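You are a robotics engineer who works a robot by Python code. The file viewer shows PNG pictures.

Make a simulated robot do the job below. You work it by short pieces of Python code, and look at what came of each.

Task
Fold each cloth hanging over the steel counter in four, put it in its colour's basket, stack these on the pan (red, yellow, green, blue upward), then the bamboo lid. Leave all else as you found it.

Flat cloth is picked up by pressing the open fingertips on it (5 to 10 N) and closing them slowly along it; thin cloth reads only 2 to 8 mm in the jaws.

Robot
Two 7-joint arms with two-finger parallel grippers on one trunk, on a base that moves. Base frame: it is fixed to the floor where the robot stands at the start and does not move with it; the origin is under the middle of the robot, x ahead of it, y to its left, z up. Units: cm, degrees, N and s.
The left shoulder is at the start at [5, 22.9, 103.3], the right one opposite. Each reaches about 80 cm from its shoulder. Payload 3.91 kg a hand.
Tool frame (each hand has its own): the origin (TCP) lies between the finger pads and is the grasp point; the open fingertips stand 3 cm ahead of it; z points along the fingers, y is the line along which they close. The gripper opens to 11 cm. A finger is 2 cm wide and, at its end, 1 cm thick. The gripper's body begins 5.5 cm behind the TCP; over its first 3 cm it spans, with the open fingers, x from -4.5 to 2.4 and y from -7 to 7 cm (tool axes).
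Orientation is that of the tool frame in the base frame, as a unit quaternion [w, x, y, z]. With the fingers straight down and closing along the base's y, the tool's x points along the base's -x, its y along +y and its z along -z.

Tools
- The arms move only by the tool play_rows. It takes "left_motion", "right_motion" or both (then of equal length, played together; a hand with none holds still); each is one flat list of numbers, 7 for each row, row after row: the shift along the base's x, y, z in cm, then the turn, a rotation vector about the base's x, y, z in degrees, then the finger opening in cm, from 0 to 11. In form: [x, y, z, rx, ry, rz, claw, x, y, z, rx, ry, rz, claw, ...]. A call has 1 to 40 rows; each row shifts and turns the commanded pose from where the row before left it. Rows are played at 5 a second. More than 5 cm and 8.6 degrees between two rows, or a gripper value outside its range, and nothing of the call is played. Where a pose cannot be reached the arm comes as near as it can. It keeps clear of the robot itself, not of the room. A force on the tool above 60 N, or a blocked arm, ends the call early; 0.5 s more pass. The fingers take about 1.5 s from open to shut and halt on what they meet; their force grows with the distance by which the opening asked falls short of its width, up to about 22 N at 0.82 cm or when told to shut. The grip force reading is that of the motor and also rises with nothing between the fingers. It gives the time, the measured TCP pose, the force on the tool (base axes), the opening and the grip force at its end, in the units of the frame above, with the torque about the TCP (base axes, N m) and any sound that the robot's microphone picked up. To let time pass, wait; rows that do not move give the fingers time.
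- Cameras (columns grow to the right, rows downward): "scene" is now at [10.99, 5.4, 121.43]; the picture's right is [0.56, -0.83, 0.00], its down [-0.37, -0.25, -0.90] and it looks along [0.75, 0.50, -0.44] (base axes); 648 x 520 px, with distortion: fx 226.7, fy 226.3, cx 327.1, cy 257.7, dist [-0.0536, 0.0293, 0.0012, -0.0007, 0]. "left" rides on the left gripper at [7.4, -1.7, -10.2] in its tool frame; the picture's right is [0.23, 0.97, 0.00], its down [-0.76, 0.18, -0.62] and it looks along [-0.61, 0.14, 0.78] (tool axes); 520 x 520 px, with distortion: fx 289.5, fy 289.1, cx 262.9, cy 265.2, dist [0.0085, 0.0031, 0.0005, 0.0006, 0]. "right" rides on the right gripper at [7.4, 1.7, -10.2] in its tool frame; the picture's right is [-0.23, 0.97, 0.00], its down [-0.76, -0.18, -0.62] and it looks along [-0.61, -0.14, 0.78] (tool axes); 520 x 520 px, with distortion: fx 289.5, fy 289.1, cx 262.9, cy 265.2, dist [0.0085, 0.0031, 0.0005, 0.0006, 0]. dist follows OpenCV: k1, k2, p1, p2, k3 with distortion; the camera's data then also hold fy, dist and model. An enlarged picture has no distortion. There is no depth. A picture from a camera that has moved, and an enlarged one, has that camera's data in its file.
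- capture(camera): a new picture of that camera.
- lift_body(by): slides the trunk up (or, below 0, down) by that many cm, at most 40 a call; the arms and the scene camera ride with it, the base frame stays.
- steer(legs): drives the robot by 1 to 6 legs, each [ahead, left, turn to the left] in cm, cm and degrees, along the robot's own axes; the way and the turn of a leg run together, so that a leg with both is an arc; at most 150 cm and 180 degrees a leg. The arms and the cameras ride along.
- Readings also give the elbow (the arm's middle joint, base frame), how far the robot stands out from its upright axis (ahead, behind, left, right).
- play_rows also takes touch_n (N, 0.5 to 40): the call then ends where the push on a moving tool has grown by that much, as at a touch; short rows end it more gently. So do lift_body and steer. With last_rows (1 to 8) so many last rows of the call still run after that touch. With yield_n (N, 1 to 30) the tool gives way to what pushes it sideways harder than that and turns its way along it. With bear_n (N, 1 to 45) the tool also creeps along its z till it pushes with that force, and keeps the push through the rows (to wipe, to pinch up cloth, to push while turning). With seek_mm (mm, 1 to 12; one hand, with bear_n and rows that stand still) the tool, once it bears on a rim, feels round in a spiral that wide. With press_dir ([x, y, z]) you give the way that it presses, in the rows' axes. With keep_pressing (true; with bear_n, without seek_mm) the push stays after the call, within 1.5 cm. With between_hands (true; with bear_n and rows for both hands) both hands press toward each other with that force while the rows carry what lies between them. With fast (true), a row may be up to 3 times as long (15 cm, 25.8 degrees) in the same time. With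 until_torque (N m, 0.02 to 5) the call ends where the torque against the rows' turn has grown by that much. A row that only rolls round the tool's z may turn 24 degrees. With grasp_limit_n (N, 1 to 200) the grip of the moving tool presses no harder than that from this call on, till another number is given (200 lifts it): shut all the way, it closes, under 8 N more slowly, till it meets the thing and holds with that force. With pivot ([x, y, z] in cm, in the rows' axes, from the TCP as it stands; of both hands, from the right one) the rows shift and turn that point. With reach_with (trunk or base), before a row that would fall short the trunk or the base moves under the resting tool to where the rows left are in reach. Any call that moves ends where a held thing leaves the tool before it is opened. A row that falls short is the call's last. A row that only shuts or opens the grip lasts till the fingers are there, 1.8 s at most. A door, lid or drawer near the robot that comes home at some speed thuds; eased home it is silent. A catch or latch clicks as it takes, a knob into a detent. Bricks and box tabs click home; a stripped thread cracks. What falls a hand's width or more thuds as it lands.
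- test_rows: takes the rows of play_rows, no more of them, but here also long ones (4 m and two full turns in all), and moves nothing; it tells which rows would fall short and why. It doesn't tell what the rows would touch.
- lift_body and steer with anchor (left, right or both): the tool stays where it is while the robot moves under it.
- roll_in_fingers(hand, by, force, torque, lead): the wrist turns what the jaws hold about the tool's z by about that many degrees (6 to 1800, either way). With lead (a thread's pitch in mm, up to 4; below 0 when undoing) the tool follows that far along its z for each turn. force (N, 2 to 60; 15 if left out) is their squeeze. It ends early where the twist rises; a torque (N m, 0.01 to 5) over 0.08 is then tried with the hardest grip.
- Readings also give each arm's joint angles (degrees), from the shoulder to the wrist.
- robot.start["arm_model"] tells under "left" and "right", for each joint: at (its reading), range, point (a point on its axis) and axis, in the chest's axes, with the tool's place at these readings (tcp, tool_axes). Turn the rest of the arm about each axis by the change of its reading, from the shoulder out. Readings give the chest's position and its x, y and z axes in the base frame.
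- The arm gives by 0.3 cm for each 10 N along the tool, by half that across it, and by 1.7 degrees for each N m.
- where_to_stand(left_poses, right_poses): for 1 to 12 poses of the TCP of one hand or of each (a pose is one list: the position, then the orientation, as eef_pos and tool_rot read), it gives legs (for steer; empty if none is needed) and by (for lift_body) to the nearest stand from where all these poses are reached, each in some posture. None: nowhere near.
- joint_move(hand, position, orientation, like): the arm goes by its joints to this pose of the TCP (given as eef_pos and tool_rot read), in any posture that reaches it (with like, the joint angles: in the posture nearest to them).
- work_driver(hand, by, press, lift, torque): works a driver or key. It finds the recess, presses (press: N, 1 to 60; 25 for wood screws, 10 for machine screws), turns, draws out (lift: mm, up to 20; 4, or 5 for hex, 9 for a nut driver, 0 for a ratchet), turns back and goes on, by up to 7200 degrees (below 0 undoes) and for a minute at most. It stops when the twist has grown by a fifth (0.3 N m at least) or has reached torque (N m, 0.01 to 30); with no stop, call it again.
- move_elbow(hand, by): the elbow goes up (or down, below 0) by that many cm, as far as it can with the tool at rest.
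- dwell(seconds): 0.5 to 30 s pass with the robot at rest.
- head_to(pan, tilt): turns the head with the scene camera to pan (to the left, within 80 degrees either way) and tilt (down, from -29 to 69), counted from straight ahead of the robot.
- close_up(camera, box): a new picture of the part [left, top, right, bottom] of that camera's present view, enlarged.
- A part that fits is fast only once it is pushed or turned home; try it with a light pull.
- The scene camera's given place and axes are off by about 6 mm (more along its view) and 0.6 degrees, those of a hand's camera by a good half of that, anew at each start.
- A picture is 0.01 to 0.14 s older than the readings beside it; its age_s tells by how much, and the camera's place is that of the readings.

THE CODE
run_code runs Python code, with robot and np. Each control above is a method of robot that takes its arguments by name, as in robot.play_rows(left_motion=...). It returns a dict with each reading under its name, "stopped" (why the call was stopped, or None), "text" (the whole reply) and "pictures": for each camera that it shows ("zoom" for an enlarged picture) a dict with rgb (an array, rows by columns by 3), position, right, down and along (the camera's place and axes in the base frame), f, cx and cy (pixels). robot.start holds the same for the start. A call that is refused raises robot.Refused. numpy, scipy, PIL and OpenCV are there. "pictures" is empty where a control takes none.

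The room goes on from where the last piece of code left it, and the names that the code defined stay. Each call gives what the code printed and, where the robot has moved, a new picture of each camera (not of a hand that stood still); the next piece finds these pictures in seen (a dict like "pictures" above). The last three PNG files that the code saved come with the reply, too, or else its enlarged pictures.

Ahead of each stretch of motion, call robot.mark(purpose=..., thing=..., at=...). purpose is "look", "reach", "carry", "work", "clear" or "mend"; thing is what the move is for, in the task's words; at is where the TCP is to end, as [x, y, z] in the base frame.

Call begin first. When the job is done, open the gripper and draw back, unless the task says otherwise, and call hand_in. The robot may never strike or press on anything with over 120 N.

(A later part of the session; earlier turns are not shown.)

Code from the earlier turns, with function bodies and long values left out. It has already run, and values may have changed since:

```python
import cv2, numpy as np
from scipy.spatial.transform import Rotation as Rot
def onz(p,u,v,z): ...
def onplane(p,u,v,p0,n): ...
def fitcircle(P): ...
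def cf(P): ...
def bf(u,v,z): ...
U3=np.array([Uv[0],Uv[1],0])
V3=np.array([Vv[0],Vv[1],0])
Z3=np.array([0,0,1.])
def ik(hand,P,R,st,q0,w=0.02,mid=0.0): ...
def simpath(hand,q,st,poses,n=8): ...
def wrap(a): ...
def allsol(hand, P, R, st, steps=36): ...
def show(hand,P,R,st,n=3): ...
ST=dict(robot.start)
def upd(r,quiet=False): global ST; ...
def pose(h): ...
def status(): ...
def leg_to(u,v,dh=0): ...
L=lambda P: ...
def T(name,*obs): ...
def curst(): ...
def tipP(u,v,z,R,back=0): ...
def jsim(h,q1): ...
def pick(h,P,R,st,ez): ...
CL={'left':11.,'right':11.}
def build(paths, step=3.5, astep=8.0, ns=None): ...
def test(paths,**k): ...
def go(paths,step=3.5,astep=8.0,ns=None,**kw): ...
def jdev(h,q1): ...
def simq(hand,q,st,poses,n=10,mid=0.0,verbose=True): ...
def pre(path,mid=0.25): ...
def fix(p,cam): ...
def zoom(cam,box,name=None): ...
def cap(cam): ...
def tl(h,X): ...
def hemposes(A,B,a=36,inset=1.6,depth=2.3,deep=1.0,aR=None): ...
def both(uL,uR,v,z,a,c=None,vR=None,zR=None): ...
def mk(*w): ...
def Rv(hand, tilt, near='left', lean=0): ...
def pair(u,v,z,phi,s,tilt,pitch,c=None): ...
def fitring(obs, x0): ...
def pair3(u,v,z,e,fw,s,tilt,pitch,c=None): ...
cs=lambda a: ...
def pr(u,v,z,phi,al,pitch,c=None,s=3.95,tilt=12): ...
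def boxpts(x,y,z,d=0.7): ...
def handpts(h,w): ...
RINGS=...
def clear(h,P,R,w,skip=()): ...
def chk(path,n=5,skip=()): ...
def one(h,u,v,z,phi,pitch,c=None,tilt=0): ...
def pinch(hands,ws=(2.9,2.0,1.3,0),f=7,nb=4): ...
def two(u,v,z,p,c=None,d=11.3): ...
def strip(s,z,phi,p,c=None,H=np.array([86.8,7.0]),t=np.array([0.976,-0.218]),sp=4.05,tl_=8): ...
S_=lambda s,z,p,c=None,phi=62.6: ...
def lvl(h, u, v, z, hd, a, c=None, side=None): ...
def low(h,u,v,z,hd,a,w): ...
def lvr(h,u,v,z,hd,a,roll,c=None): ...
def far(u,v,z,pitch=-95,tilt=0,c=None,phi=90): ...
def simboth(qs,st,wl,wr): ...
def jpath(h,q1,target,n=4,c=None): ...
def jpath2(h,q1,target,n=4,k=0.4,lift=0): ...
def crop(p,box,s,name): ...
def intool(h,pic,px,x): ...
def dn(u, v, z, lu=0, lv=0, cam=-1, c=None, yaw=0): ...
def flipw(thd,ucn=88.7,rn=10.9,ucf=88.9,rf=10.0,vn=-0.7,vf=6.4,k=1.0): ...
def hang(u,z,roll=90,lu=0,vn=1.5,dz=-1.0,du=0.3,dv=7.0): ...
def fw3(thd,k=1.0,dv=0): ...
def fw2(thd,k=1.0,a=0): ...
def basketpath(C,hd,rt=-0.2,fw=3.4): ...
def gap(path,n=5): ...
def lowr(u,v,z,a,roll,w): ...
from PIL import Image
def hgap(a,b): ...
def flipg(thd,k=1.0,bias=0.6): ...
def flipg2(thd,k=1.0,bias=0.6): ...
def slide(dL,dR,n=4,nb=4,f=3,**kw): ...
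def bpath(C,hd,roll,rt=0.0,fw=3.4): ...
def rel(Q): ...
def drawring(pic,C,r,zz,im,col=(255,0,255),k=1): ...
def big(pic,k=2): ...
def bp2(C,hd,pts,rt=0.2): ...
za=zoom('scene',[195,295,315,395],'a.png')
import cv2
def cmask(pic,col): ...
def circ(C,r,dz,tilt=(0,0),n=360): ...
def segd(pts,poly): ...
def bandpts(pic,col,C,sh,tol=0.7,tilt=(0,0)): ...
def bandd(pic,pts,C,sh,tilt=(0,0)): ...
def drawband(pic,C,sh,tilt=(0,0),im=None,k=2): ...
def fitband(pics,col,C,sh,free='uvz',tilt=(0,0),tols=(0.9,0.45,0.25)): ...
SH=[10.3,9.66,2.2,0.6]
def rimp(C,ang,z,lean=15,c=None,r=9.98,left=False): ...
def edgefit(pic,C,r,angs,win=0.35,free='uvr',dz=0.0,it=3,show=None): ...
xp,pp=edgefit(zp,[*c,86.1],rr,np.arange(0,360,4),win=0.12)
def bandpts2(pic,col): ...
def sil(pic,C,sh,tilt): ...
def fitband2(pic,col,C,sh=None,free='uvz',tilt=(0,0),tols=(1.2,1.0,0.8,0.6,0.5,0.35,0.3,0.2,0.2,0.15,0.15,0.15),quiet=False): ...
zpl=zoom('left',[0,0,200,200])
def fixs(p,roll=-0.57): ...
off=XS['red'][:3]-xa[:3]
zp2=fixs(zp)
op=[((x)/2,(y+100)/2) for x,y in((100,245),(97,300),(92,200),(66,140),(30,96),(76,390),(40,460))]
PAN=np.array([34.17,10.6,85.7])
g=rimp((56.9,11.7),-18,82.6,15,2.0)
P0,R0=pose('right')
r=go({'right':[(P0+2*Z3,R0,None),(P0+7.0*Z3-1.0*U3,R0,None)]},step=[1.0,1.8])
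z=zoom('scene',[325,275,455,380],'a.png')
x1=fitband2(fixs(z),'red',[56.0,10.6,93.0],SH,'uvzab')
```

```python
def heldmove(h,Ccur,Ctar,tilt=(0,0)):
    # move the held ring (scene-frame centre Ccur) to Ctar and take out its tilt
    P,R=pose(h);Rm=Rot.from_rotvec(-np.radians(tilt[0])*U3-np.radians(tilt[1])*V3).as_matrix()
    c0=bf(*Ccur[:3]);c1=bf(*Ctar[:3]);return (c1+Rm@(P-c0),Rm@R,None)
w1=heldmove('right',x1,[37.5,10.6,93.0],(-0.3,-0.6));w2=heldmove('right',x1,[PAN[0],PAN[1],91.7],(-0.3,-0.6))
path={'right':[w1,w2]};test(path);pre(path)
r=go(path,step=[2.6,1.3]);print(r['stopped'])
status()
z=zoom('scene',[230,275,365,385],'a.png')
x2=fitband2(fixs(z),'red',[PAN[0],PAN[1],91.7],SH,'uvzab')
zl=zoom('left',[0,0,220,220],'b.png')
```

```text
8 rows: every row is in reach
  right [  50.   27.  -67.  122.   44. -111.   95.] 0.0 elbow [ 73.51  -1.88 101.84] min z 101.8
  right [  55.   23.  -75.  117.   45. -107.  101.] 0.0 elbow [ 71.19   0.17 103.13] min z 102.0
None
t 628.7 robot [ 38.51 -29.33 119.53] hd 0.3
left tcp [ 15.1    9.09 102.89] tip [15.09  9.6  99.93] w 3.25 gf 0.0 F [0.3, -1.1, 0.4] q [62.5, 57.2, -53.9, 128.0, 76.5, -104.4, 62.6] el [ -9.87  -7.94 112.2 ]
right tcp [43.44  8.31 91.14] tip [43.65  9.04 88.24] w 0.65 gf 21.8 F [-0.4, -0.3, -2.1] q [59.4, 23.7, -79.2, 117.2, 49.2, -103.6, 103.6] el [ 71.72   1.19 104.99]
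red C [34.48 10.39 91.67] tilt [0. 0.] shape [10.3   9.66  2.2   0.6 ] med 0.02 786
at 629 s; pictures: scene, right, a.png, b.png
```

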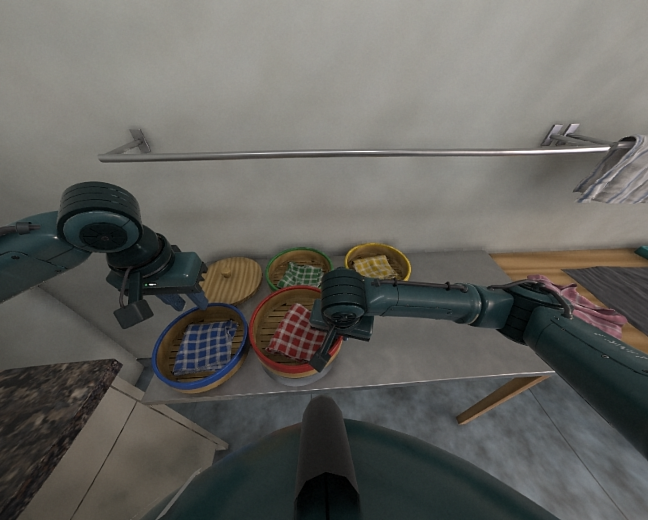

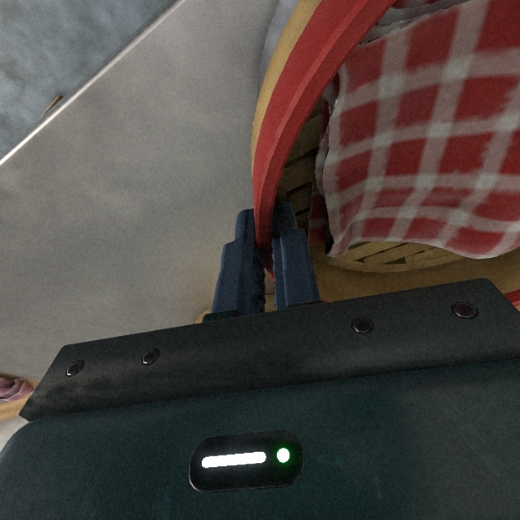

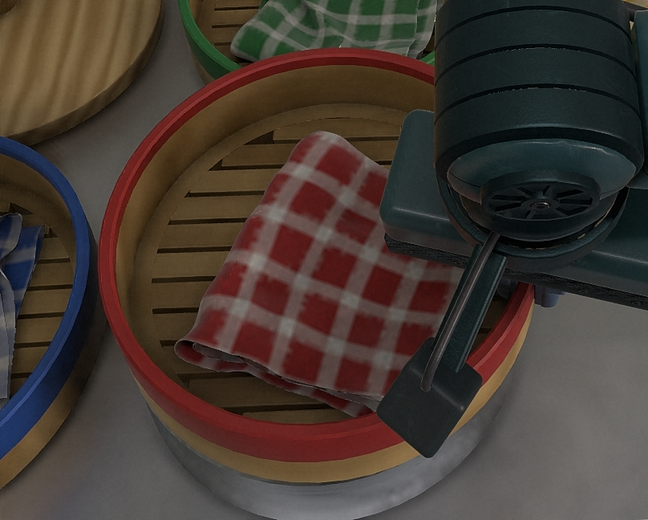

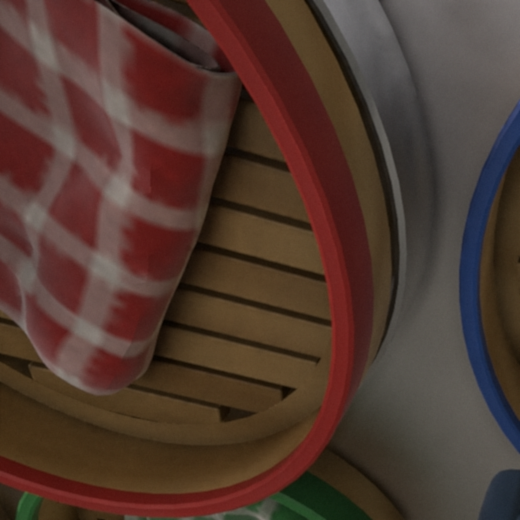

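```python
xl=fitband2(zl,'red',[33.3,10.6,90.5],SH,'uvz',tilt=(-1.1,1.2));xl0=fitband2(zl,'red',[33.3,10.6,90.5],SH,'uvz');xl1=fitband2(zl,'red',xl[:3],SH,'uvzab')
op=[(x/2,y/2) for x,y in((714,0),(775,120),(833,260),(875,390),(894,530),(886,660),(855,752),(800,842),(720,908),(620,944),(510,954),(400,943),(280,912),(140,850),(0,765))]
for xx in(xl,xl0,xl1):
    Rm=Rot.from_rotvec(np.radians([xx[3],xx[4],0])).as_matrix();c0=xx[:3]+Rm@np.array([0,0,-5.97]);n=Rm[:,2]
    Q=np.array([(cf(onplane(zpl,a,b,bf(*c0),n[0]*U3+n[1]*V3+n[2]*Z3))-c0)@Rm for a,b in op]);print('pan rel. to ring',fitcircle(Q))
```

```text
red C [33.56 10.87 90.68] tilt [-1.1  1.2] shape [10.3   9.66  2.2   0.6 ] med 0.025 675
red C [33.71 11.13 90.29] tilt [0. 0.] shape [10.3   9.66  2.2   0.6 ] med 0.042 674
red C [33.52 10.82 90.89] tilt [-1.8  0.1] shape [10.3   9.66  2.2   0.6 ] med 0.019 676
pan rel. to ring (array([-0.12,  0.21]), np.float64(10.24754630201458), np.float64(0.045368773858160946))
pan rel. to ring (array([-0.4,  0.1]), np.float64(10.135590335658136), np.float64(0.03802137430501726))
pan rel. to ring (array([-0.34,  0.34]), np.float64(10.139534122859104), np.float64(0.02720817013361363))
at 629 s; pictures: none, as the robot has not moved
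```

```python
def setdown(h,d,down,tn=3.0,first=0.5):
    P,R=pose(h);P1=P+d[0]*U3+d[1]*V3-first*Z3
    m=build({h:[(P1,R,None)]},step=3);n=int(np.ceil((down-first)/0.35))
    m[h+'_motion']+=[0,0,-(down-first)/n,0,0,0,CL[h]]*n
    r=upd(robot.play_rows(**m,touch_n=tn));Pn,_=pose(h)
    print(r['stopped'],'sank',round(float(P[2]-Pn[2]),2),'F',ST[h+'_contact_force'],'M',ST[h+'_wrist_torque']);return r
r=setdown('right',(-0.3,0.22),2.1,first=0.35)
z=zoom('scene',[230,275,365,385],'a.png')
x3=fitband2(fixs(z),'red',[PAN[0],PAN[1],90.2],SH,'uvzab')
zl=zoom('left',[0,0,220,220],'b.png')
```

```text
STOPPED: stopped in row 6 (right hand): the force on the tool changed by as much as was asked; the commanded pose now lies on the row's line, as far along as the tool got
stopped in row 6 (right hand): the force on the tool changed by as much as was asked; the commanded pose now lies on the row's line, as far along as the tool got sank 1.49 F [-0.4, -0.1, -2.2] M [-0.17, -0.06, 0.03]
red C [34.21 10.58 90.22] tilt [0. 0.] shape [10.3   9.66  2.2   0.6 ] med 0.02 768
at 630 s; pictures: scene, right, a.png, b.png
```

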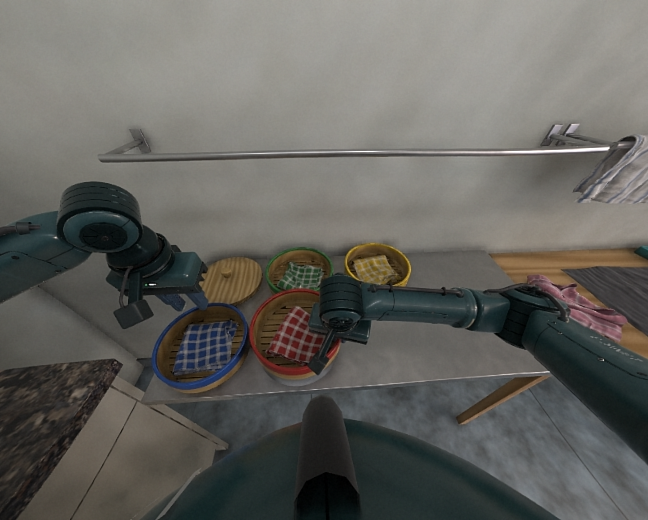

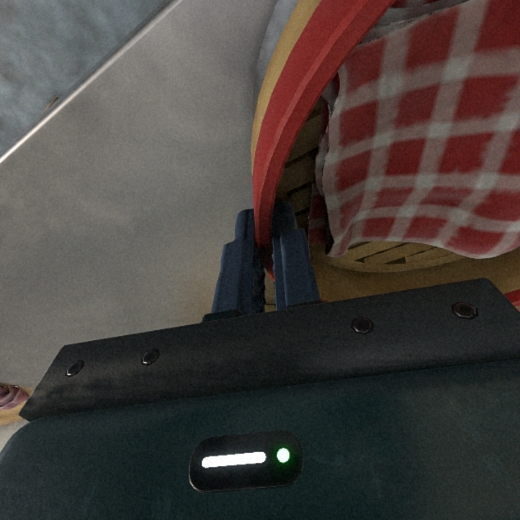

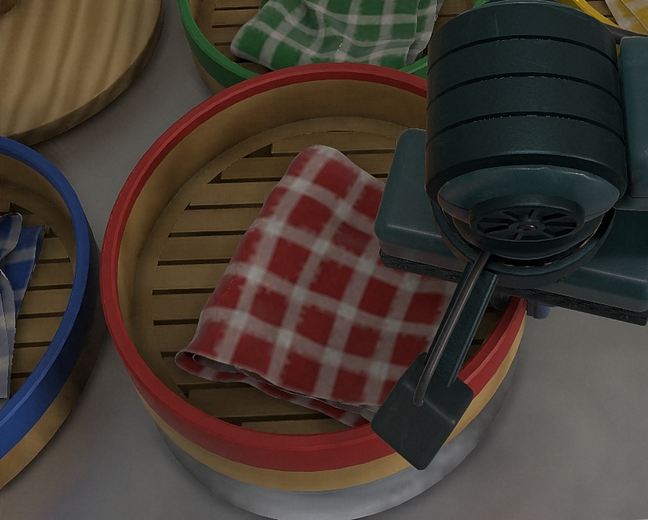

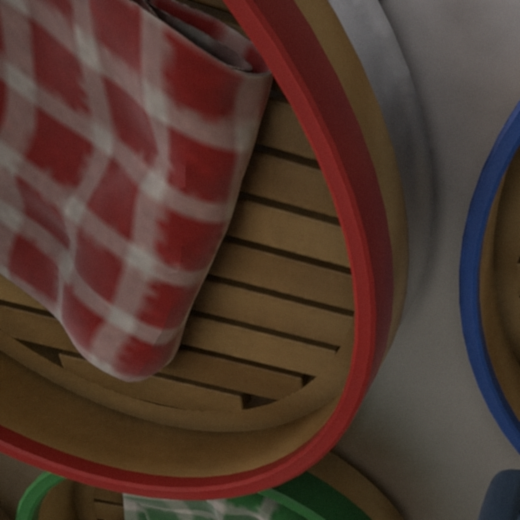

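```python
RINGS.pop('pan');RINGS['red']=[33.75,11.9,89.5];RINGS['yellow']=[58.4,34.8,85.4];RINGS['green']=[33.6,33.8,85.4]
def rail(h,P,R):
    Q=cf(np.vstack(handpts(h,3))@R.T+P);d1=np.hypot(Q[:,1]-31,Q[:,2]-120.2).min()-0.9
    W=cf(P-19*R[:,2]);return round(float(min(d1,np.hypot(W[1]-31,W[2]-120.2)-0.9-6.5)),1)
P,R=pose('right')
yh=rimp((58.45,34.8),10,87.3,20,2.2)
path={'right':[(P-0.12*Z3,R,2.2),(P+5.0*Z3+0.1*U3,R,2.2),rimp((44,20),-6,93.5,18,2.2),rimp((56.5,32.5),7,90.5,20,2.2),yh]}
test(path);pre(path);chk(path);print([rail('right',p[0],p[1]) for p in path['right']])
robot.mark(purpose='clear',thing='red basket',at=list(map(float,path['right'][1][0])))
r=go({'right':path['right'][:2]},step=[1,2],ns=[3,0]);print(r['stopped'])
robot.mark(purpose='reach',thing='yellow basket',at=list(map(float,rimp((58.45,34.8),10,82.6,20)[0])))
r=go({'right':path['right'][2:]},step=[3.5,3.5,2.2]);print(r['stopped'])
status()
z=zoom('scene',[230,275,365,385],'a.png')
xred=fitband2(fixs(z),'red',x3[:3],SH,'uvzab')
yr=fitband2(seen['right'],'yellow',[58.45,34.8,85.3],SH,'uvz')
Image.fromarray(drawband(seen['right'],yr[:3],SH)).save('b.png')
```

```text
16 rows: every row is in reach
  right [ 61.  24. -84. 115.  49. -99. 105.] 0.0 elbow [ 71.76   1.59 105.79] min z 104.5
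  right [  70.   24.  -83.  118.   59. -102.  108.] 0.0 elbow [ 71.83   3.28 109.69] min z 106.1
  right [ 77.  42. -83. 111.  63. -86.  74.] 0.0 elbow [ 80.37  -0.37 114.07] min z 110.3
  right [ 76.  42. -81.  71.  72. -67.  24.] 0.0 elbow [ 80.18  -0.29 113.75] min z 113.8
  right [ 73.  36. -80.  56.  75. -63.  11.] 0.0 elbow [ 77.81   1.04 112.29] min z 112.3
right [((-0.3, 'red'), (4.7, 'red')), ((0.6, 'red'), (5.8, 'red')), ((2.3, 'red'), (10.2, 'red')), ((4.8, 'yellow'), (12.2, 'red')), ((1.7, 'yellow'), (9.1, 'yellow'))]
[22.4, 20.7, 11.8, 2.6, 4.9]
None
None
t 635.6 robot [ 38.51 -29.33 119.56] hd 0.3
left tcp [ 15.11   9.08 102.9 ] tip [15.1   9.59 99.94] w 3.25 gf 0.0 F [-0.1, -1.1, 0.3] q [62.5, 57.2, -53.9, 128.0, 76.5, -104.3, 62.6] el [ -9.87  -7.94 112.2 ]
right tcp [68.36 36.   90.04] tip [68.17 37.02 87.23] w 2.22 gf 0.1 F [-0.4, -0.3, -0.6] q [70.5, 35.9, -74.6, 56.5, 71.5, -64.4, 10.4] el [ 77.69   0.79 111.3 ]
red C [34.18 10.58 90.2 ] tilt [-0.  -0.3] shape [10.3   9.66  2.2   0.6 ] med 0.018 1073
Traceback (most recent call last):
  File "code305", line 16, in <module>
    yr=fitband2(seen['right'],'yellow',[58.45,34.8,85.3],SH,'uvz')
  File "code297", line 2, in fitband2
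    sh=SH if sh is None else sh;x=np.array([*C[:3],*tilt,*sh],float);idx=[i for i,k in enumerate('uvzabRrHh') if k in free];pts,nn=bandpts2(pic,col)
                                                                                                                                   ~~~~~~~~^^^^^^^^^
  File "code296", line 3, in bandpts2
    pts=(np.vstack([c[:,0] for c in cs if len(c)>120]).astype(float)+.5)/2-.5;H,W=m.shape
         ~~~~~~~~~^^^^^^^^^^^^^^^^^^^^^^^^^^^^^^^^^^^^
ValueError: need at least one array to concatenate
at 636 s; pictures: scene, right, a.png
```

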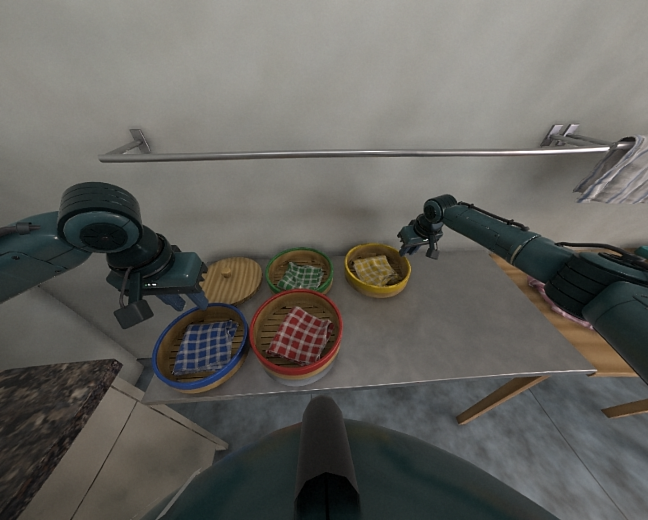

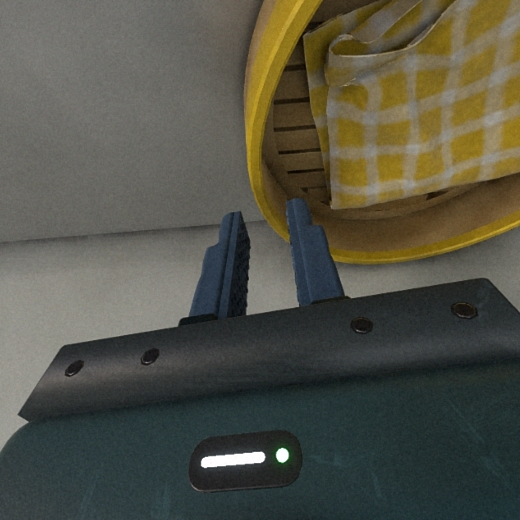

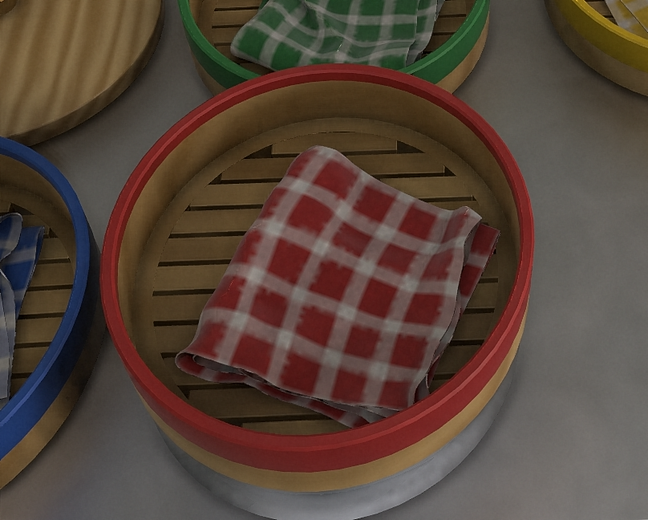

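```python
prr=seen['right'];a=prr['rgb'].astype(float)
for x,y in((262,110),(275,50),(253,150),(400,257),(480,240),(257,60),(400,235),(290,120),(380,140),(300,20)): print((x,y),a[y-1:y+2,x-1:x+2].mean((0,1)).round())
def cmask(pic,col):
    a=cv2.GaussianBlur(pic['rgb'].astype(np.float32),(0,0),0.8)+1;R_,G_,B_=a[...,0],a[...,1],a[...,2]
    if col=='red': m=(R_/G_>1.9)&(R_>45)
    if col=='green': m=(G_/R_>1.3)&(G_/B_>1.3)&(G_>22)
    if col=='yellow': m=(B_/G_<0.33)&(G_/R_>0.68)&(R_>45)
    if col=='yellowh': m=(B_/G_<0.5)&(G_/R_>0.74)&(R_>45)
    if col=='blue': m=(B_/R_>2.0)&(B_/G_>1.45)&(B_>35)
    return m.astype(np.uint8)
yr=fitband2(prr,'yellowh',[58.45,34.8,85.3],SH,'uvz')
Image.fromarray(np.hstack([drawband(prr,yr[:3],SH),np.dstack([cv2.resize(cmask(prr,'yellowh')*255,None,fx=2,fy=2)]*3)])[:600]).save('b.png')
```

```text
(262, 110) [146. 120.  31.]
(275, 50) [191. 160.  50.]
(253, 150) [142. 116.  22.]
(400, 257) [136. 111.  31.]
(480, 240) [122. 104.  40.]
(257, 60) [160. 131.  46.]
(400, 235) [81. 60. 32.]
(290, 120) [75. 60. 34.]
(380, 140) [124. 103.  39.]
(300, 20) [146. 119.  27.]
yellowh C [58.42 34.92 85.65] tilt [0. 0.] shape [10.3   9.66  2.2   0.6 ] med 0.034 372
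at 636 s; pictures: none, as the robot has not moved
```

```python
g=rimp((58.45,34.9),10,82.6,20,2.0)
def carrychk(h,g,ds,C,objs):
    prev=np.zeros(3);out=[]
    for d in ds:
        d=np.array(d,float);mc=99;mr=99
        for s in np.linspace(0,1,12)[1:]:
            e=prev+(d-prev)*s;mr=min(mr,rail(h,g[0]+e[0]*U3+e[1]*V3+e[2]*Z3,g[1]))
            for (u,v,top) in objs:
                dr=np.hypot(C[0]+e[0]-u,C[1]+e[1]-v)-20.8;dz=80+e[2]-top;mc=min(mc,max(dr,dz) if min(dr,dz)<0 else np.hypot(dr,dz))
        out.append((round(float(mc),1),mr));prev=d
    print('basket/rail clearance',out)
ds=[(0,-0.5,3),(-2,-4.5,7.8),(-6.5,-10,11.2),(-21,-20,11.3),(-24.7,-22.95,10.0)]
carrychk('right',g,ds,(58.45,34.9),[(33.6,33.8,85.3),(33.75,11.96,89.4)])
path={'right':[rimp((58.45,34.9),10,85.6,20,2.0),g]+[(g[0]+d[0]*U3+d[1]*V3+d[2]*Z3,g[1],0.) for d in ds]}
test(path);pre(path)
```

```text
basket/rail clearance [(4.1, 6.6), (3.0, 3.4), (2.4, 3.4), (1.8, 6.1), (0.6, 14.9)]
16 rows: every row is in reach
  right [ 69.  35. -75.  54.  71. -63.   9.] 0.0 elbow [ 77.09   0.96 110.62] min z 110.6
  right [ 67.  33. -74.  50.  71. -60.   8.] 0.0 elbow [ 76.16   1.03 109.31] min z 109.3
  right [ 69.  36. -74.  56.  70. -63.  11.] 0.0 elbow [ 77.6    0.57 110.46] min z 109.4
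  right [ 70.  44. -74.  76.  68. -70.  22.] 0.0 elbow [ 81.14  -1.55 112.14] min z 110.6
  right [ 72.  48. -74.  95.  67. -77.  36.] 0.0 elbow [ 82.85  -2.83 113.21] min z 112.2
  right [ 72.  35. -79. 114.  58. -88.  67.] 0.0 elbow [ 77.23   1.27 111.83] min z 111.8
  right [ 73.  29. -84. 116.  56. -89.  75.] 0.0 elbow [ 74.53   2.65 111.39] min z 111.4
at 636 s; pictures: scene
```

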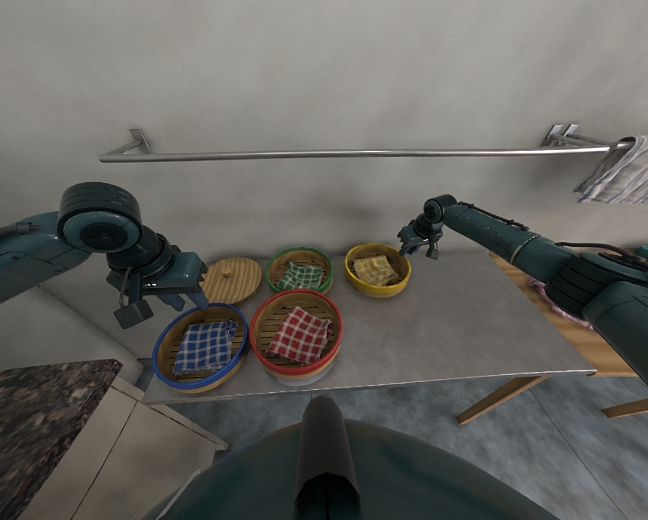

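```python
robot.mark(purpose='reach',thing='yellow basket',at=list(map(float,g[0])))
r=go({'right':[rimp((58.45,34.9),10,85.6,20,2.0),g]},step=1.6);print(r['stopped'],ST['right_contact_force'])
r=go({'right':[(None,None,0.)]});print(ST['right_gripper_width'],ST['right_finger_force'],ST['right_contact_force'])
assert 0.45<ST['right_gripper_width']<0.9
ds[-1]=(-24.7,-22.95,10.4)
P0,R0=pose('right');tan=-np.sin(np.radians(10))*U3+np.cos(np.radians(10))*V3;R1=Rot.from_rotvec(np.radians(0.65)*tan).as_matrix()@R0
path={'right':[(P0+d[0]*U3+d[1]*V3+d[2]*Z3,R1,0.) for d in ds]}
robot.mark(purpose='carry',thing='yellow basket',at=list(map(float,path['right'][-1][0]-1.5*Z3)))
r=go(path,step=[1.2,2.4,2.8,2.8,1.6]);print(r['stopped'])
status()
z=zoom('scene',[225,260,370,380],'a.png')
y2=fitband2(fixs(z),'yellow',[34.18,10.58,96.5],SH,'uvzab')
zl=zoom('left',[0,0,220,220],'b.png')
```

```text
None [-0.3, -0.5, -0.4]
0.62 22.6 [-0.4, -0.8, -0.1]
None
t 642.0 robot [ 38.51 -29.33 119.46] hd 0.3
left tcp [ 15.09   9.08 102.88] tip [15.08  9.6  99.92] w 3.25 gf 0.0 F [-0.2, -0.7, 0.7] q [62.6, 57.2, -53.9, 128.0, 76.6, -104.5, 62.6] el [ -9.87  -7.94 112.2 ]
right tcp [43.65 13.18 95.8 ] tip [43.45 14.18 92.98] w 0.62 gf 22.1 F [-0.3, -0.4, -2.2] q [71.7, 29.5, -81.8, 116.5, 56.2, -90.3, 74.4] el [ 74.6    2.54 110.98]
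yellow C [34.19 10.64 96.13] tilt [ 0.9 -0.3] shape [10.3   9.66  2.2   0.6 ] med 0.027 869
at 642 s; pictures: scene, right, a.png, b.png
```

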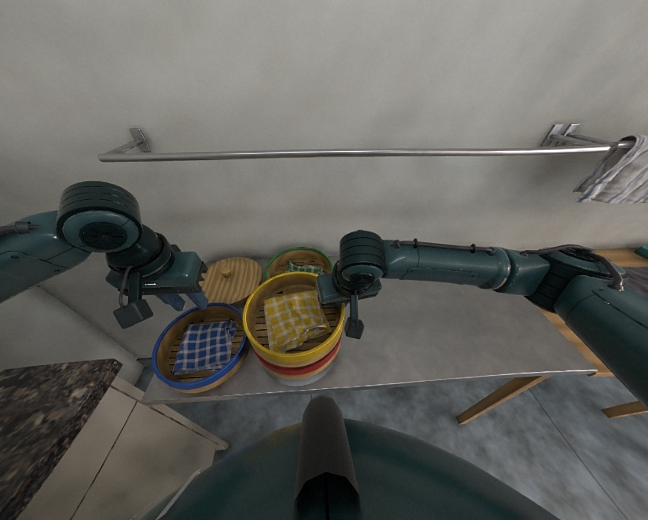

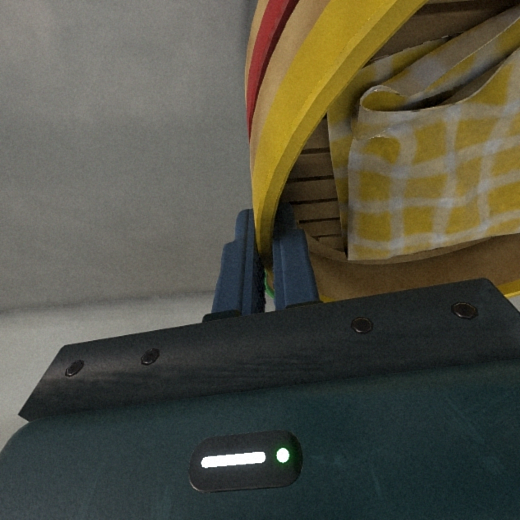

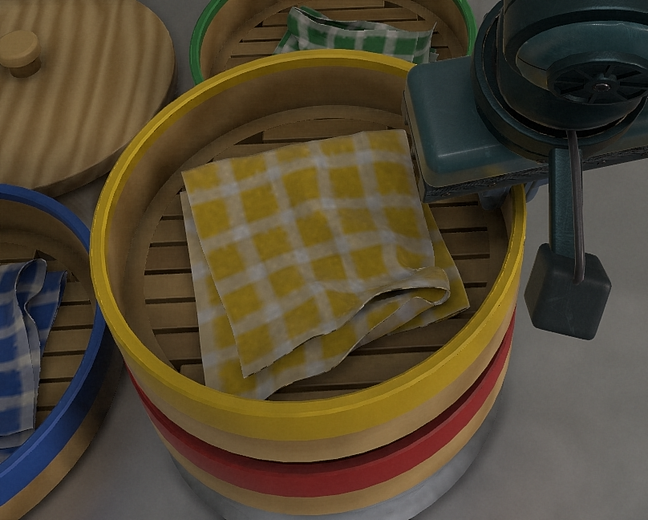

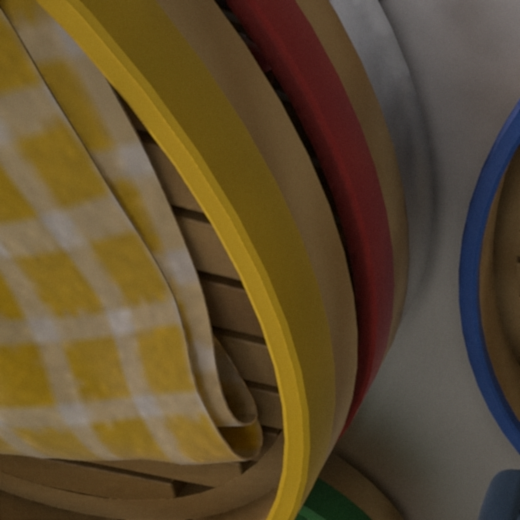

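```python
y2b=fitband2(fixs(z),'yellow',y2[:3],SH,'uvz');y2c=fitband2(fixs(z),'yellow',[y2[0],y2[1]-.2,96.4],SH,'uvRr')
pl=cap('left')
for tl_ in((0,0),(-1.5,0.5)):
    a=fitband2(zl,'yellowh',[33.3,11,95.3],SH,'uvz',tilt=tl_)
a=fitband2(zl,'yellowh',a[:3],SH,'uvzab',tilt=tl_)
b=fitband2(zl,'red',[33.25,11.05,89.4],SH,'uv',tilt=tl_)
print('red earlier in left cam, moved by the arm:',xl1[:3]+[-0.3,0.22,-1.49],xl[:3]+[-0.3,0.22,-1.49],xl0[:3]+[-0.3,0.22,-1.49])
im=drawband(fixs(z),y2[:3],SH,y2[3:5]);drawband(fixs(z),xred[:3],SH,xred[3:5],im=im);Image.fromarray(im).save('a.png')
```

```text
yellow C [34.25 10.54 96.34] tilt [0. 0.] shape [10.3   9.66  2.2   0.6 ] med 0.039 869
yellow C [34.26 10.49 96.4 ] tilt [0. 0.] shape [10.25  9.68  2.2   0.6 ] med 0.034 887
yellowh C [33.21 10.83 95.96] tilt [0. 0.] shape [10.3   9.66  2.2   0.6 ] med 0.029 514
yellowh C [33.32 10.85 95.6 ] tilt [-1.5  0.5] shape [10.3   9.66  2.2   0.6 ] med 0.022 503
yellowh C [33.54 11.12 94.69] tilt [-2.2  2.6] shape [10.3   9.66  2.2   0.6 ] med 0.018 497
red C [33.27 10.73 89.4 ] tilt [-1.5  0.5] shape [10.3   9.66  2.2   0.6 ] med 0.068 294
red earlier in left cam, moved by the arm: [33.22 11.04 89.4 ] [33.26 11.09 89.19] [33.41 11.35 88.8 ]
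at 642 s; pictures: a.png
```

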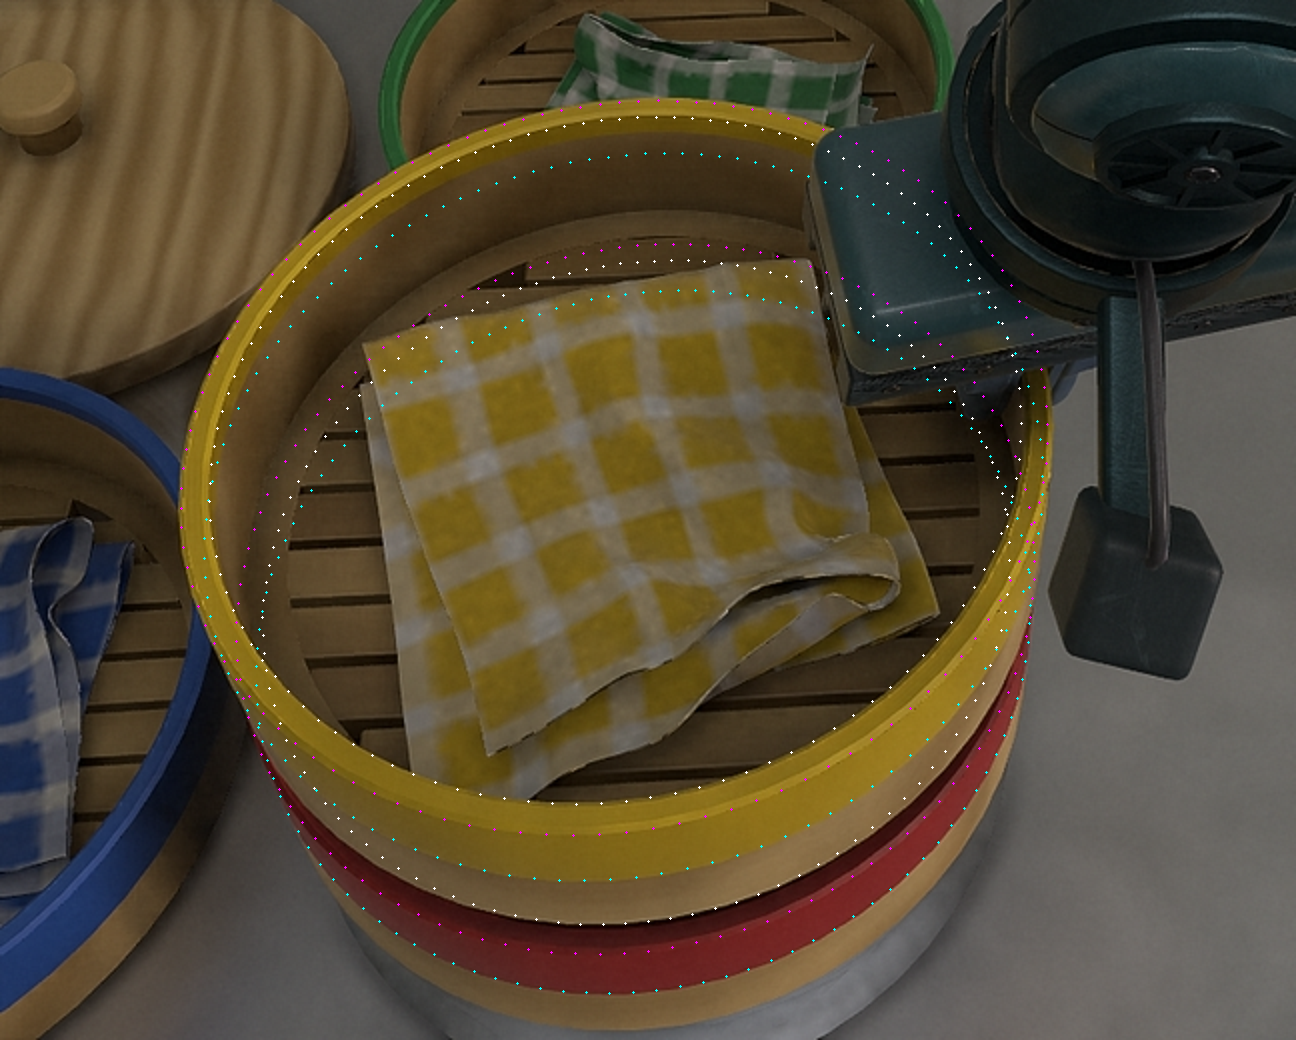

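```python
r=setdown('right',(-0.05,0.1),2.4,first=0.4)
z=zoom('scene',[225,260,370,380],'a.png')
y3=fitband2(fixs(z),'yellow',[34.18,10.58,94.7],SH,'uvzab');y3b=fitband2(fixs(z),'yellow',[34.18,10.58,94.7],SH,'uvz')
zl=zoom('left',[0,0,220,220],'b.png')
```

```text
STOPPED: stopped in row 7 (right hand): the force on the tool changed by as much as was asked; the commanded pose now lies on the row's line, as far along as the tool got
stopped in row 7 (right hand): the force on the tool changed by as much as was asked; the commanded pose now lies on the row's line, as far along as the tool got sank 1.65 F [-0.3, -0.4, -1.9] M [-0.07, -0.09, 0.06]
yellow C [34.14 10.82 94.45] tilt [ 0.7 -0.3] shape [10.3   9.66  2.2   0.6 ] med 0.029 872
yellow C [34.17 10.75 94.6 ] tilt [0. 0.] shape [10.3   9.66  2.2   0.6 ] med 0.037 874
at 644 s; pictures: scene, right, a.png, b.png
```

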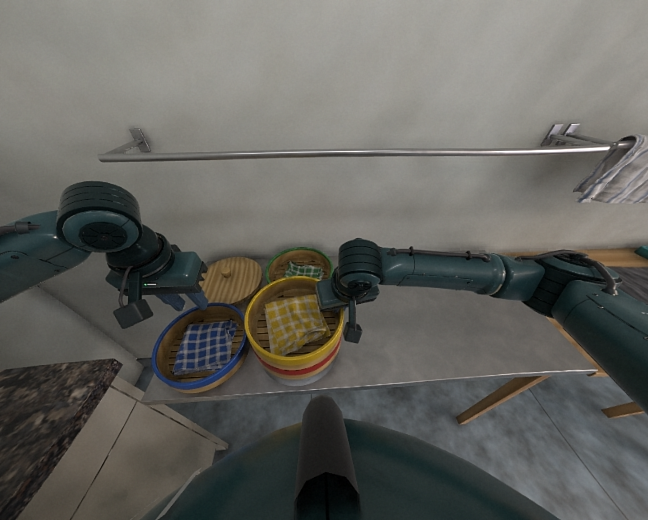

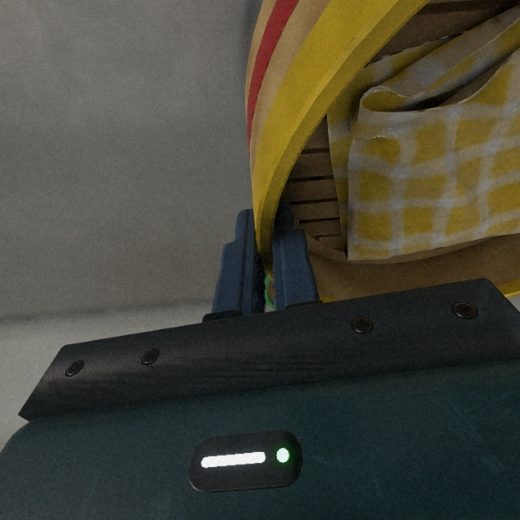

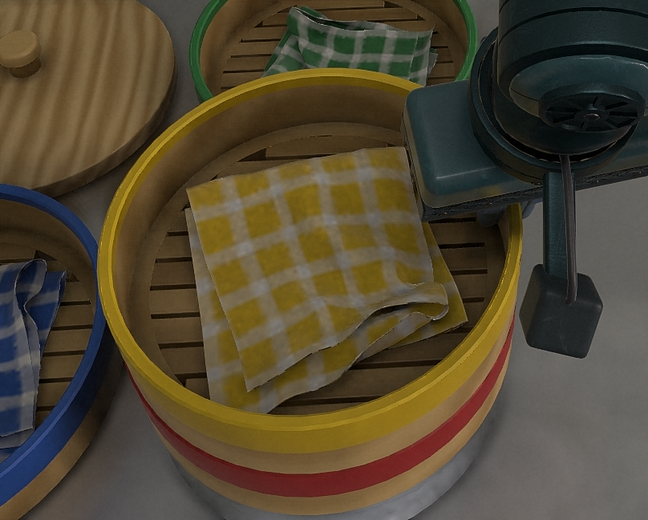

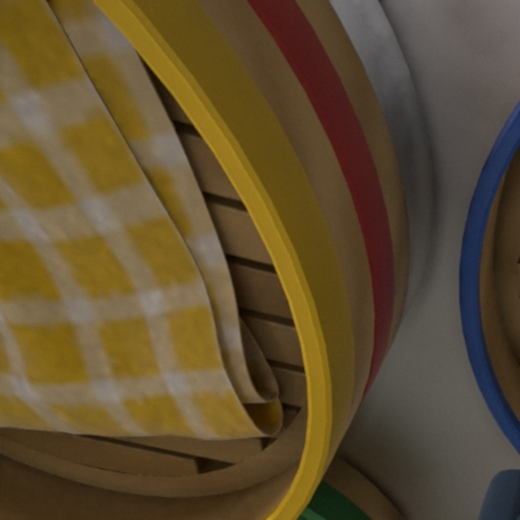

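```python
RINGS['yellow']=[33.75,12.0,93.9];RINGS['green']=[33.6,33.8,85.4]
P,R=pose('right');GC=(33.6,33.8)
g=rimp(GC,8,82.7,28,2.0)
app=[(P-0.1*Z3,R,2.2),(P+4.6*Z3+0.1*U3,R,2.2),rimp((38,22),9,96.5,24,2.2),rimp((37.5,31.5),8,92.5,27,2.2),rimp(GC,8,87.3,28,2.2)]
ds=[(2.5,0.1,2.5),(7,-0.6,8.5),(9.5,-2.6,13.8),(7,-9,15.9),(1.5,-19,15.8),(0.15,-21.8,14.9)]
carrychk('right',g,ds,GC,[(33.75,12.0,93.9)])
path={'right':app+[g]+[(g[0]+d[0]*U3+d[1]*V3+d[2]*Z3,g[1],0.) for d in ds]}
test(path);pre(path);chk({'right':app+[g]});print([rail('right',p[0],p[1]) for p in app])
```

```text
basket/rail clearance [(1.0, 9.0), (1.2, 3.8), (0.6, 1.6), (0.1, 2.0), (1.9, 8.0), (1.0, 17.0)]
29 rows: every row is in reach
  right [ 72.  29. -85. 115.  55. -87.  75.] 0.0 elbow [ 74.59   2.47 110.82] min z 110.2
  right [ 78.  30. -83. 117.  62. -90.  76.] 0.0 elbow [ 74.7    3.24 113.97] min z 111.1
  right [ 81.  33. -84. 102.  62. -81.  61.] 0.0 elbow [ 76.37   2.6  115.33] min z 114.2
  right [ 78.  24. -85.  78.  59. -69.  50.] 0.0 elbow [ 71.72   4.45 113.66] min z 113.7
  right [ 74.  14. -87.  63.  55. -63.  49.] 0.0 elbow [ 66.43   5.25 111.09] min z 111.1
  right [ 70.  11. -87.  58.  53. -58.  48.] 0.0 elbow [ 65.27   4.69 108.8 ] min z 108.8
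  right [ 71.  16. -86.  64.  54. -60.  47.] 0.0 elbow [ 67.95   4.54 109.81] min z 108.9
  right [ 75.  26. -83.  75.  58. -66.  45.] 0.0 elbow [ 72.89   3.72 112.46] min z 110.1
  right [ 79.  33. -80.  84.  61. -72.  45.] 0.0 elbow [ 76.26   2.57 114.77] min z 112.7
  right [ 81.  36. -81. 101.  60. -79.  57.] 0.0 elbow [ 77.81   1.77 115.6 ] min z 114.8
  right [ 81.  32. -84. 119.  57. -89.  77.] 0.0 elbow [ 76.04   2.81 115.54] min z 115.5
  right [ 82.  30. -87. 123.  56. -90.  84.] 0.0 elbow [ 75.     3.38 115.74] min z 115.6
right [((-0.3, 'yellow'), (4.5, 'yellow')), ((0.6, 'yellow'), (5.5, 'yellow')), ((1.8, 'yellow'), (9.3, 'yellow')), ((6.8, 'green'), (5.0, 'yellow')), ((1.6, 'green'), (0.3, 'yellow')), ((0.5, 'green'), (-0.3, 'yellow'))]
[18.0, 16.8, 8.7, 3.5, 7.1]
at 644 s; pictures: scene
```

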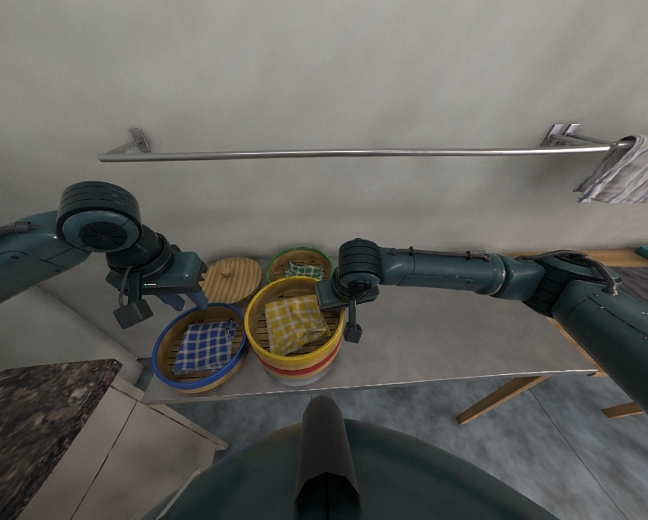

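```python
for ang,lean in((14,24),(17,25),(20,26)):
    g=rimp(GC,ang,82.8,lean,2.0);print(ang,lean,clear('right',g[0],g[1],2.0),clear('right',g[0]+4.6*Z3,g[1],2.0))
g=rimp(GC,18,82.8,25,2.0)
app=[(P-0.1*Z3,R,2.2),(P+4.6*Z3+0.1*U3,R,2.2),rimp((38,21),13,96.5,23,2.2),rimp((37.5,30.5),17,92,25,2.2),rimp(GC,18,87.3,25,2.2)]
ds=[(3,0.1,2.5),(9.5,-0.9,8),(13.8,-4.6,13.2),(12.5,-8.5,15.9),(2,-19,15.9),(0.15,-21.8,14.9)]
carrychk('right',g,ds,GC,[(33.75,12.0,93.9)])
path={'right':app+[g]+[(g[0]+d[0]*U3+d[1]*V3+d[2]*Z3,g[1],0.) for d in ds]}
test(path);pre(path);chk({'right':app+[g]});print([rail('right',p[0],p[1]) for p in app])
```

```text
14 24 [(0.5, 'green'), (1.5, 'yellow')] [(1.7, 'green'), (2.4, 'yellow')]
17 25 [(0.5, 'green'), (2.3, 'yellow')] [(1.7, 'green'), (3.1, 'yellow')]
20 26 [(0.5, 'green'), (3.2, 'yellow')] [(1.6, 'green'), (3.8, 'yellow')]
basket/rail clearance [(1.0, 7.7), (1.3, 2.6), (1.2, 0.7), (0.1, 0.9), (2.0, 4.5), (1.0, 13.9)]
32 rows: every row is in reach
  right [ 72.  29. -85. 115.  55. -87.  75.] 0.0 elbow [ 74.59   2.47 110.82] min z 110.2
  right [ 78.  30. -83. 117.  62. -90.  76.] 0.0 elbow [ 74.7    3.24 113.97] min z 111.1
  right [ 81.  34. -83. 102.  64. -80.  56.] 0.0 elbow [ 76.61   2.46 115.36] min z 114.2
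  right [ 78.  23. -84.  74.  64. -67.  37.] 0.0 elbow [ 71.41   4.53 113.5 ] min z 113.5
  right [ 74.  10. -85.  53.  64. -61.  29.] 0.0 elbow [ 64.61   5.6  111.4 ] min z 111.4
  right [ 70.   8. -85.  47.  63. -56.  27.] 0.0 elbow [ 63.23   5.05 109.21] min z 109.2
  right [ 72.  14. -83.  54.  63. -59.  26.] 0.0 elbow [ 66.48   4.96 110.17] min z 109.3
  right [ 75.  26. -80.  67.  67. -65.  25.] 0.0 elbow [ 73.12   3.63 112.49] min z 110.4
  right [ 78.  38. -78.  83.  69. -71.  27.] 0.0 elbow [ 78.78   0.96 114.64] min z 112.7
  right [ 80.  42. -78.  94.  69. -75.  35.] 0.0 elbow [ 80.36  -0.03 115.74] min z 114.7
  right [ 81.  34. -81. 114.  63. -84.  62.] 0.0 elbow [ 76.78   2.39 115.53] min z 115.5
  right [ 81.  32. -84. 118.  61. -85.  68.] 0.0 elbow [ 75.66   3.01 115.49] min z 115.5
right [((-0.3, 'yellow'), (4.5, 'yellow')), ((0.6, 'yellow'), (5.5, 'yellow')), ((1.8, 'yellow'), (9.3, 'yellow')), ((6.3, 'green'), (6.2, 'yellow')), ((1.6, 'green'), (3.3, 'yellow')), ((0.5, 'green'), (2.6, 'yellow'))]
[18.0, 16.8, 8.5, 2.6, 5.8]
at 644 s; pictures: scene
```

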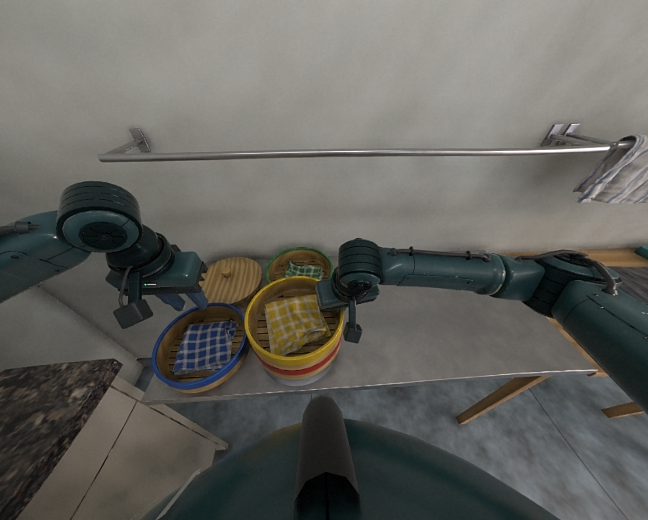

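```python
def carrypose(g,C,d):
    Rm=Rot.from_rotvec(np.radians(d[3])*Z3).as_matrix();c=bf(C[0],C[1],85)
    return (c+Rm@(g[0]-c)+d[0]*U3+d[1]*V3+d[2]*Z3,Rm@g[1],0.)
def carrychk2(h,g,ds,C,objs,skip):
    prev=np.zeros(4);out=[]
    for d in ds:
        d=np.array(d,float);mc=99;mr=99;mh=99
        for s in np.linspace(0,1,10)[1:]:
            e=prev+(d-prev)*s;p=carrypose(g,C,e);mr=min(mr,rail(h,p[0],p[1]));mh=min(mh,clear(h,p[0],p[1],0.7,skip)[1][0])
            for (u,v,top) in objs:
                dr=np.hypot(C[0]+e[0]-u,C[1]+e[1]-v)-20.7;dz=80+e[2]-top;mc=min(mc,max(dr,dz) if min(dr,dz)<0 else np.hypot(dr,dz))
        out.append((round(float(mc),1),mr,mh));prev=d
    print('basket/rail/hand clearance',out)
ds=[(3,0.2,2.5,0),(7.5,0,8,-14),(10,-1.0,14,-30),(8.5,-4.5,16.3,-34),(1.5,-19,16,-26),(0.15,-21.8,14.9,-24)]
carrychk2('right',g,ds,GC,[(33.75,12.0,93.9)],('green',))
path={'right':app+[g]+[carrypose(g,GC,d) for d in ds]}
test(path);pre(path)
```

```text
basket/rail/hand clearance [(1.1, 7.7, 2.9), (1.5, 3.4, 5.5), (2.3, 1.9, 6.6), (1.3, 2.3, 9.8), (2.1, 6.9, 11.2), (1.0, 18.9, 10.5)]
31 rows: every row is in reach
  right [ 72.  29. -85. 115.  55. -87.  75.] 0.0 elbow [ 74.59   2.47 110.82] min z 110.2
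  right [ 78.  30. -83. 117.  62. -90.  76.] 0.0 elbow [ 74.7    3.24 113.97] min z 111.1
  right [ 81.  34. -83. 102.  64. -80.  56.] 0.0 elbow [ 76.61   2.46 115.36] min z 114.2
  right [ 78.  23. -84.  74.  64. -67.  37.] 0.0 elbow [ 71.41   4.53 113.5 ] min z 113.5
  right [ 74.  10. -85.  53.  64. -61.  29.] 0.0 elbow [ 64.61   5.6  111.4 ] min z 111.4
  right [ 70.   8. -85.  47.  63. -56.  27.] 0.0 elbow [ 63.23   5.05 109.21] min z 109.2
  right [ 72.  13. -83.  53.  64. -59.  26.] 0.0 elbow [ 66.37   4.98 110.18] min z 109.3
  right [ 75.  25. -82.  72.  59. -70.  47.] 0.0 elbow [ 72.22   3.99 112.46] min z 110.4
  right [ 80.  30. -81.  85.  58. -84.  67.] 0.0 elbow [ 74.88   3.35 115.09] min z 112.7
  right [ 83.  31. -82.  95.  60. -91.  79.] 0.0 elbow [ 75.29   3.32 116.42] min z 115.2
  right [ 84.  28. -86. 120.  62. -98.  98.] 0.0 elbow [ 73.78   4.08 116.78] min z 116.4
  right [ 86.  26. -90. 124.  62. -96. 103.] 0.0 elbow [ 72.76   4.58 117.67] min z 116.9
at 644 s; pictures: scene
```

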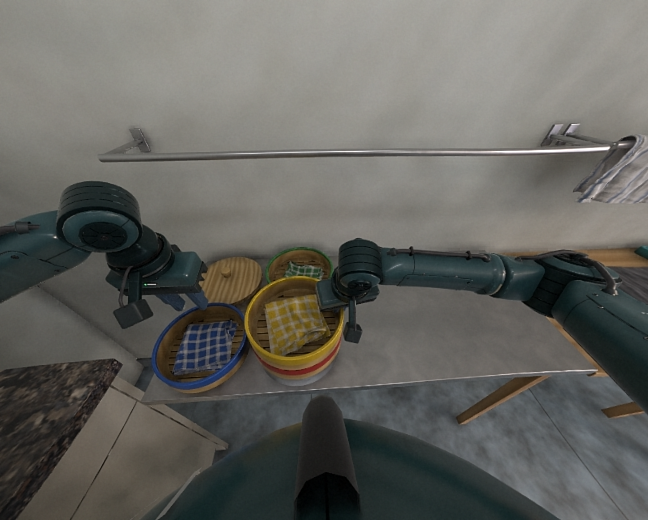

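```python
robot.mark(purpose='clear',thing='yellow basket',at=list(map(float,app[1][0])))
r=go({'right':app[:2]},step=[1,2],ns=[3,0]);print(r['stopped'])
robot.mark(purpose='reach',thing='green basket',at=list(map(float,g[0])))
r=go({'right':app[2:]},step=[3.2,3.2,2.0]);print(r['stopped'])
status()
z=zoom('scene',[225,235,370,380],'a.png')
xyel=fitband2(fixs(z),'yellow',[34.18,10.58,94.7],SH,'uvz');fitband2(fixs(z),'yellow',[34.18,10.58,94.7],SH,'uvzab')
prr=seen['right']
try:
    gr=fitband2(prr,'green',[33.6,33.8,85.4],SH,'uvz')
    Image.fromarray(drawband(prr,gr[:3],SH)).save('b.png')
except Exception as e: print(e)
```

```text
None
None
t 648.6 robot [ 38.51 -29.33 119.51] hd 0.3
left tcp [ 15.12   9.07 102.9 ] tip [15.11  9.59 99.94] w 3.25 gf 0.1 F [-0.1, -1.0, 0.4] q [62.5, 57.2, -53.9, 128.0, 76.5, -104.4, 62.6] el [ -9.85  -7.94 112.19]
right tcp [43.33 36.32 89.95] tip [42.93 37.52 87.23] w 2.22 gf 0.0 F [-0.1, -0.6, -0.5] q [71.4, 9.7, -77.8, 52.5, 59.3, -63.0, 26.7] el [ 64.43   5.24 110.12]
yellow C [34.18 10.76 94.6 ] tilt [0. 0.] shape [10.3   9.66  2.2   0.6 ] med 0.046 847
yellow C [34.14 10.79 94.5 ] tilt [ 0.5 -0.4] shape [10.3   9.66  2.2   0.6 ] med 0.04 845
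too few
green C [33.63 35.14 85.07] tilt [0. 0.] shape [10.3   9.66  2.2   0.6 ] med 0.062 19
at 649 s; pictures: scene, right, a.png, b.png
```

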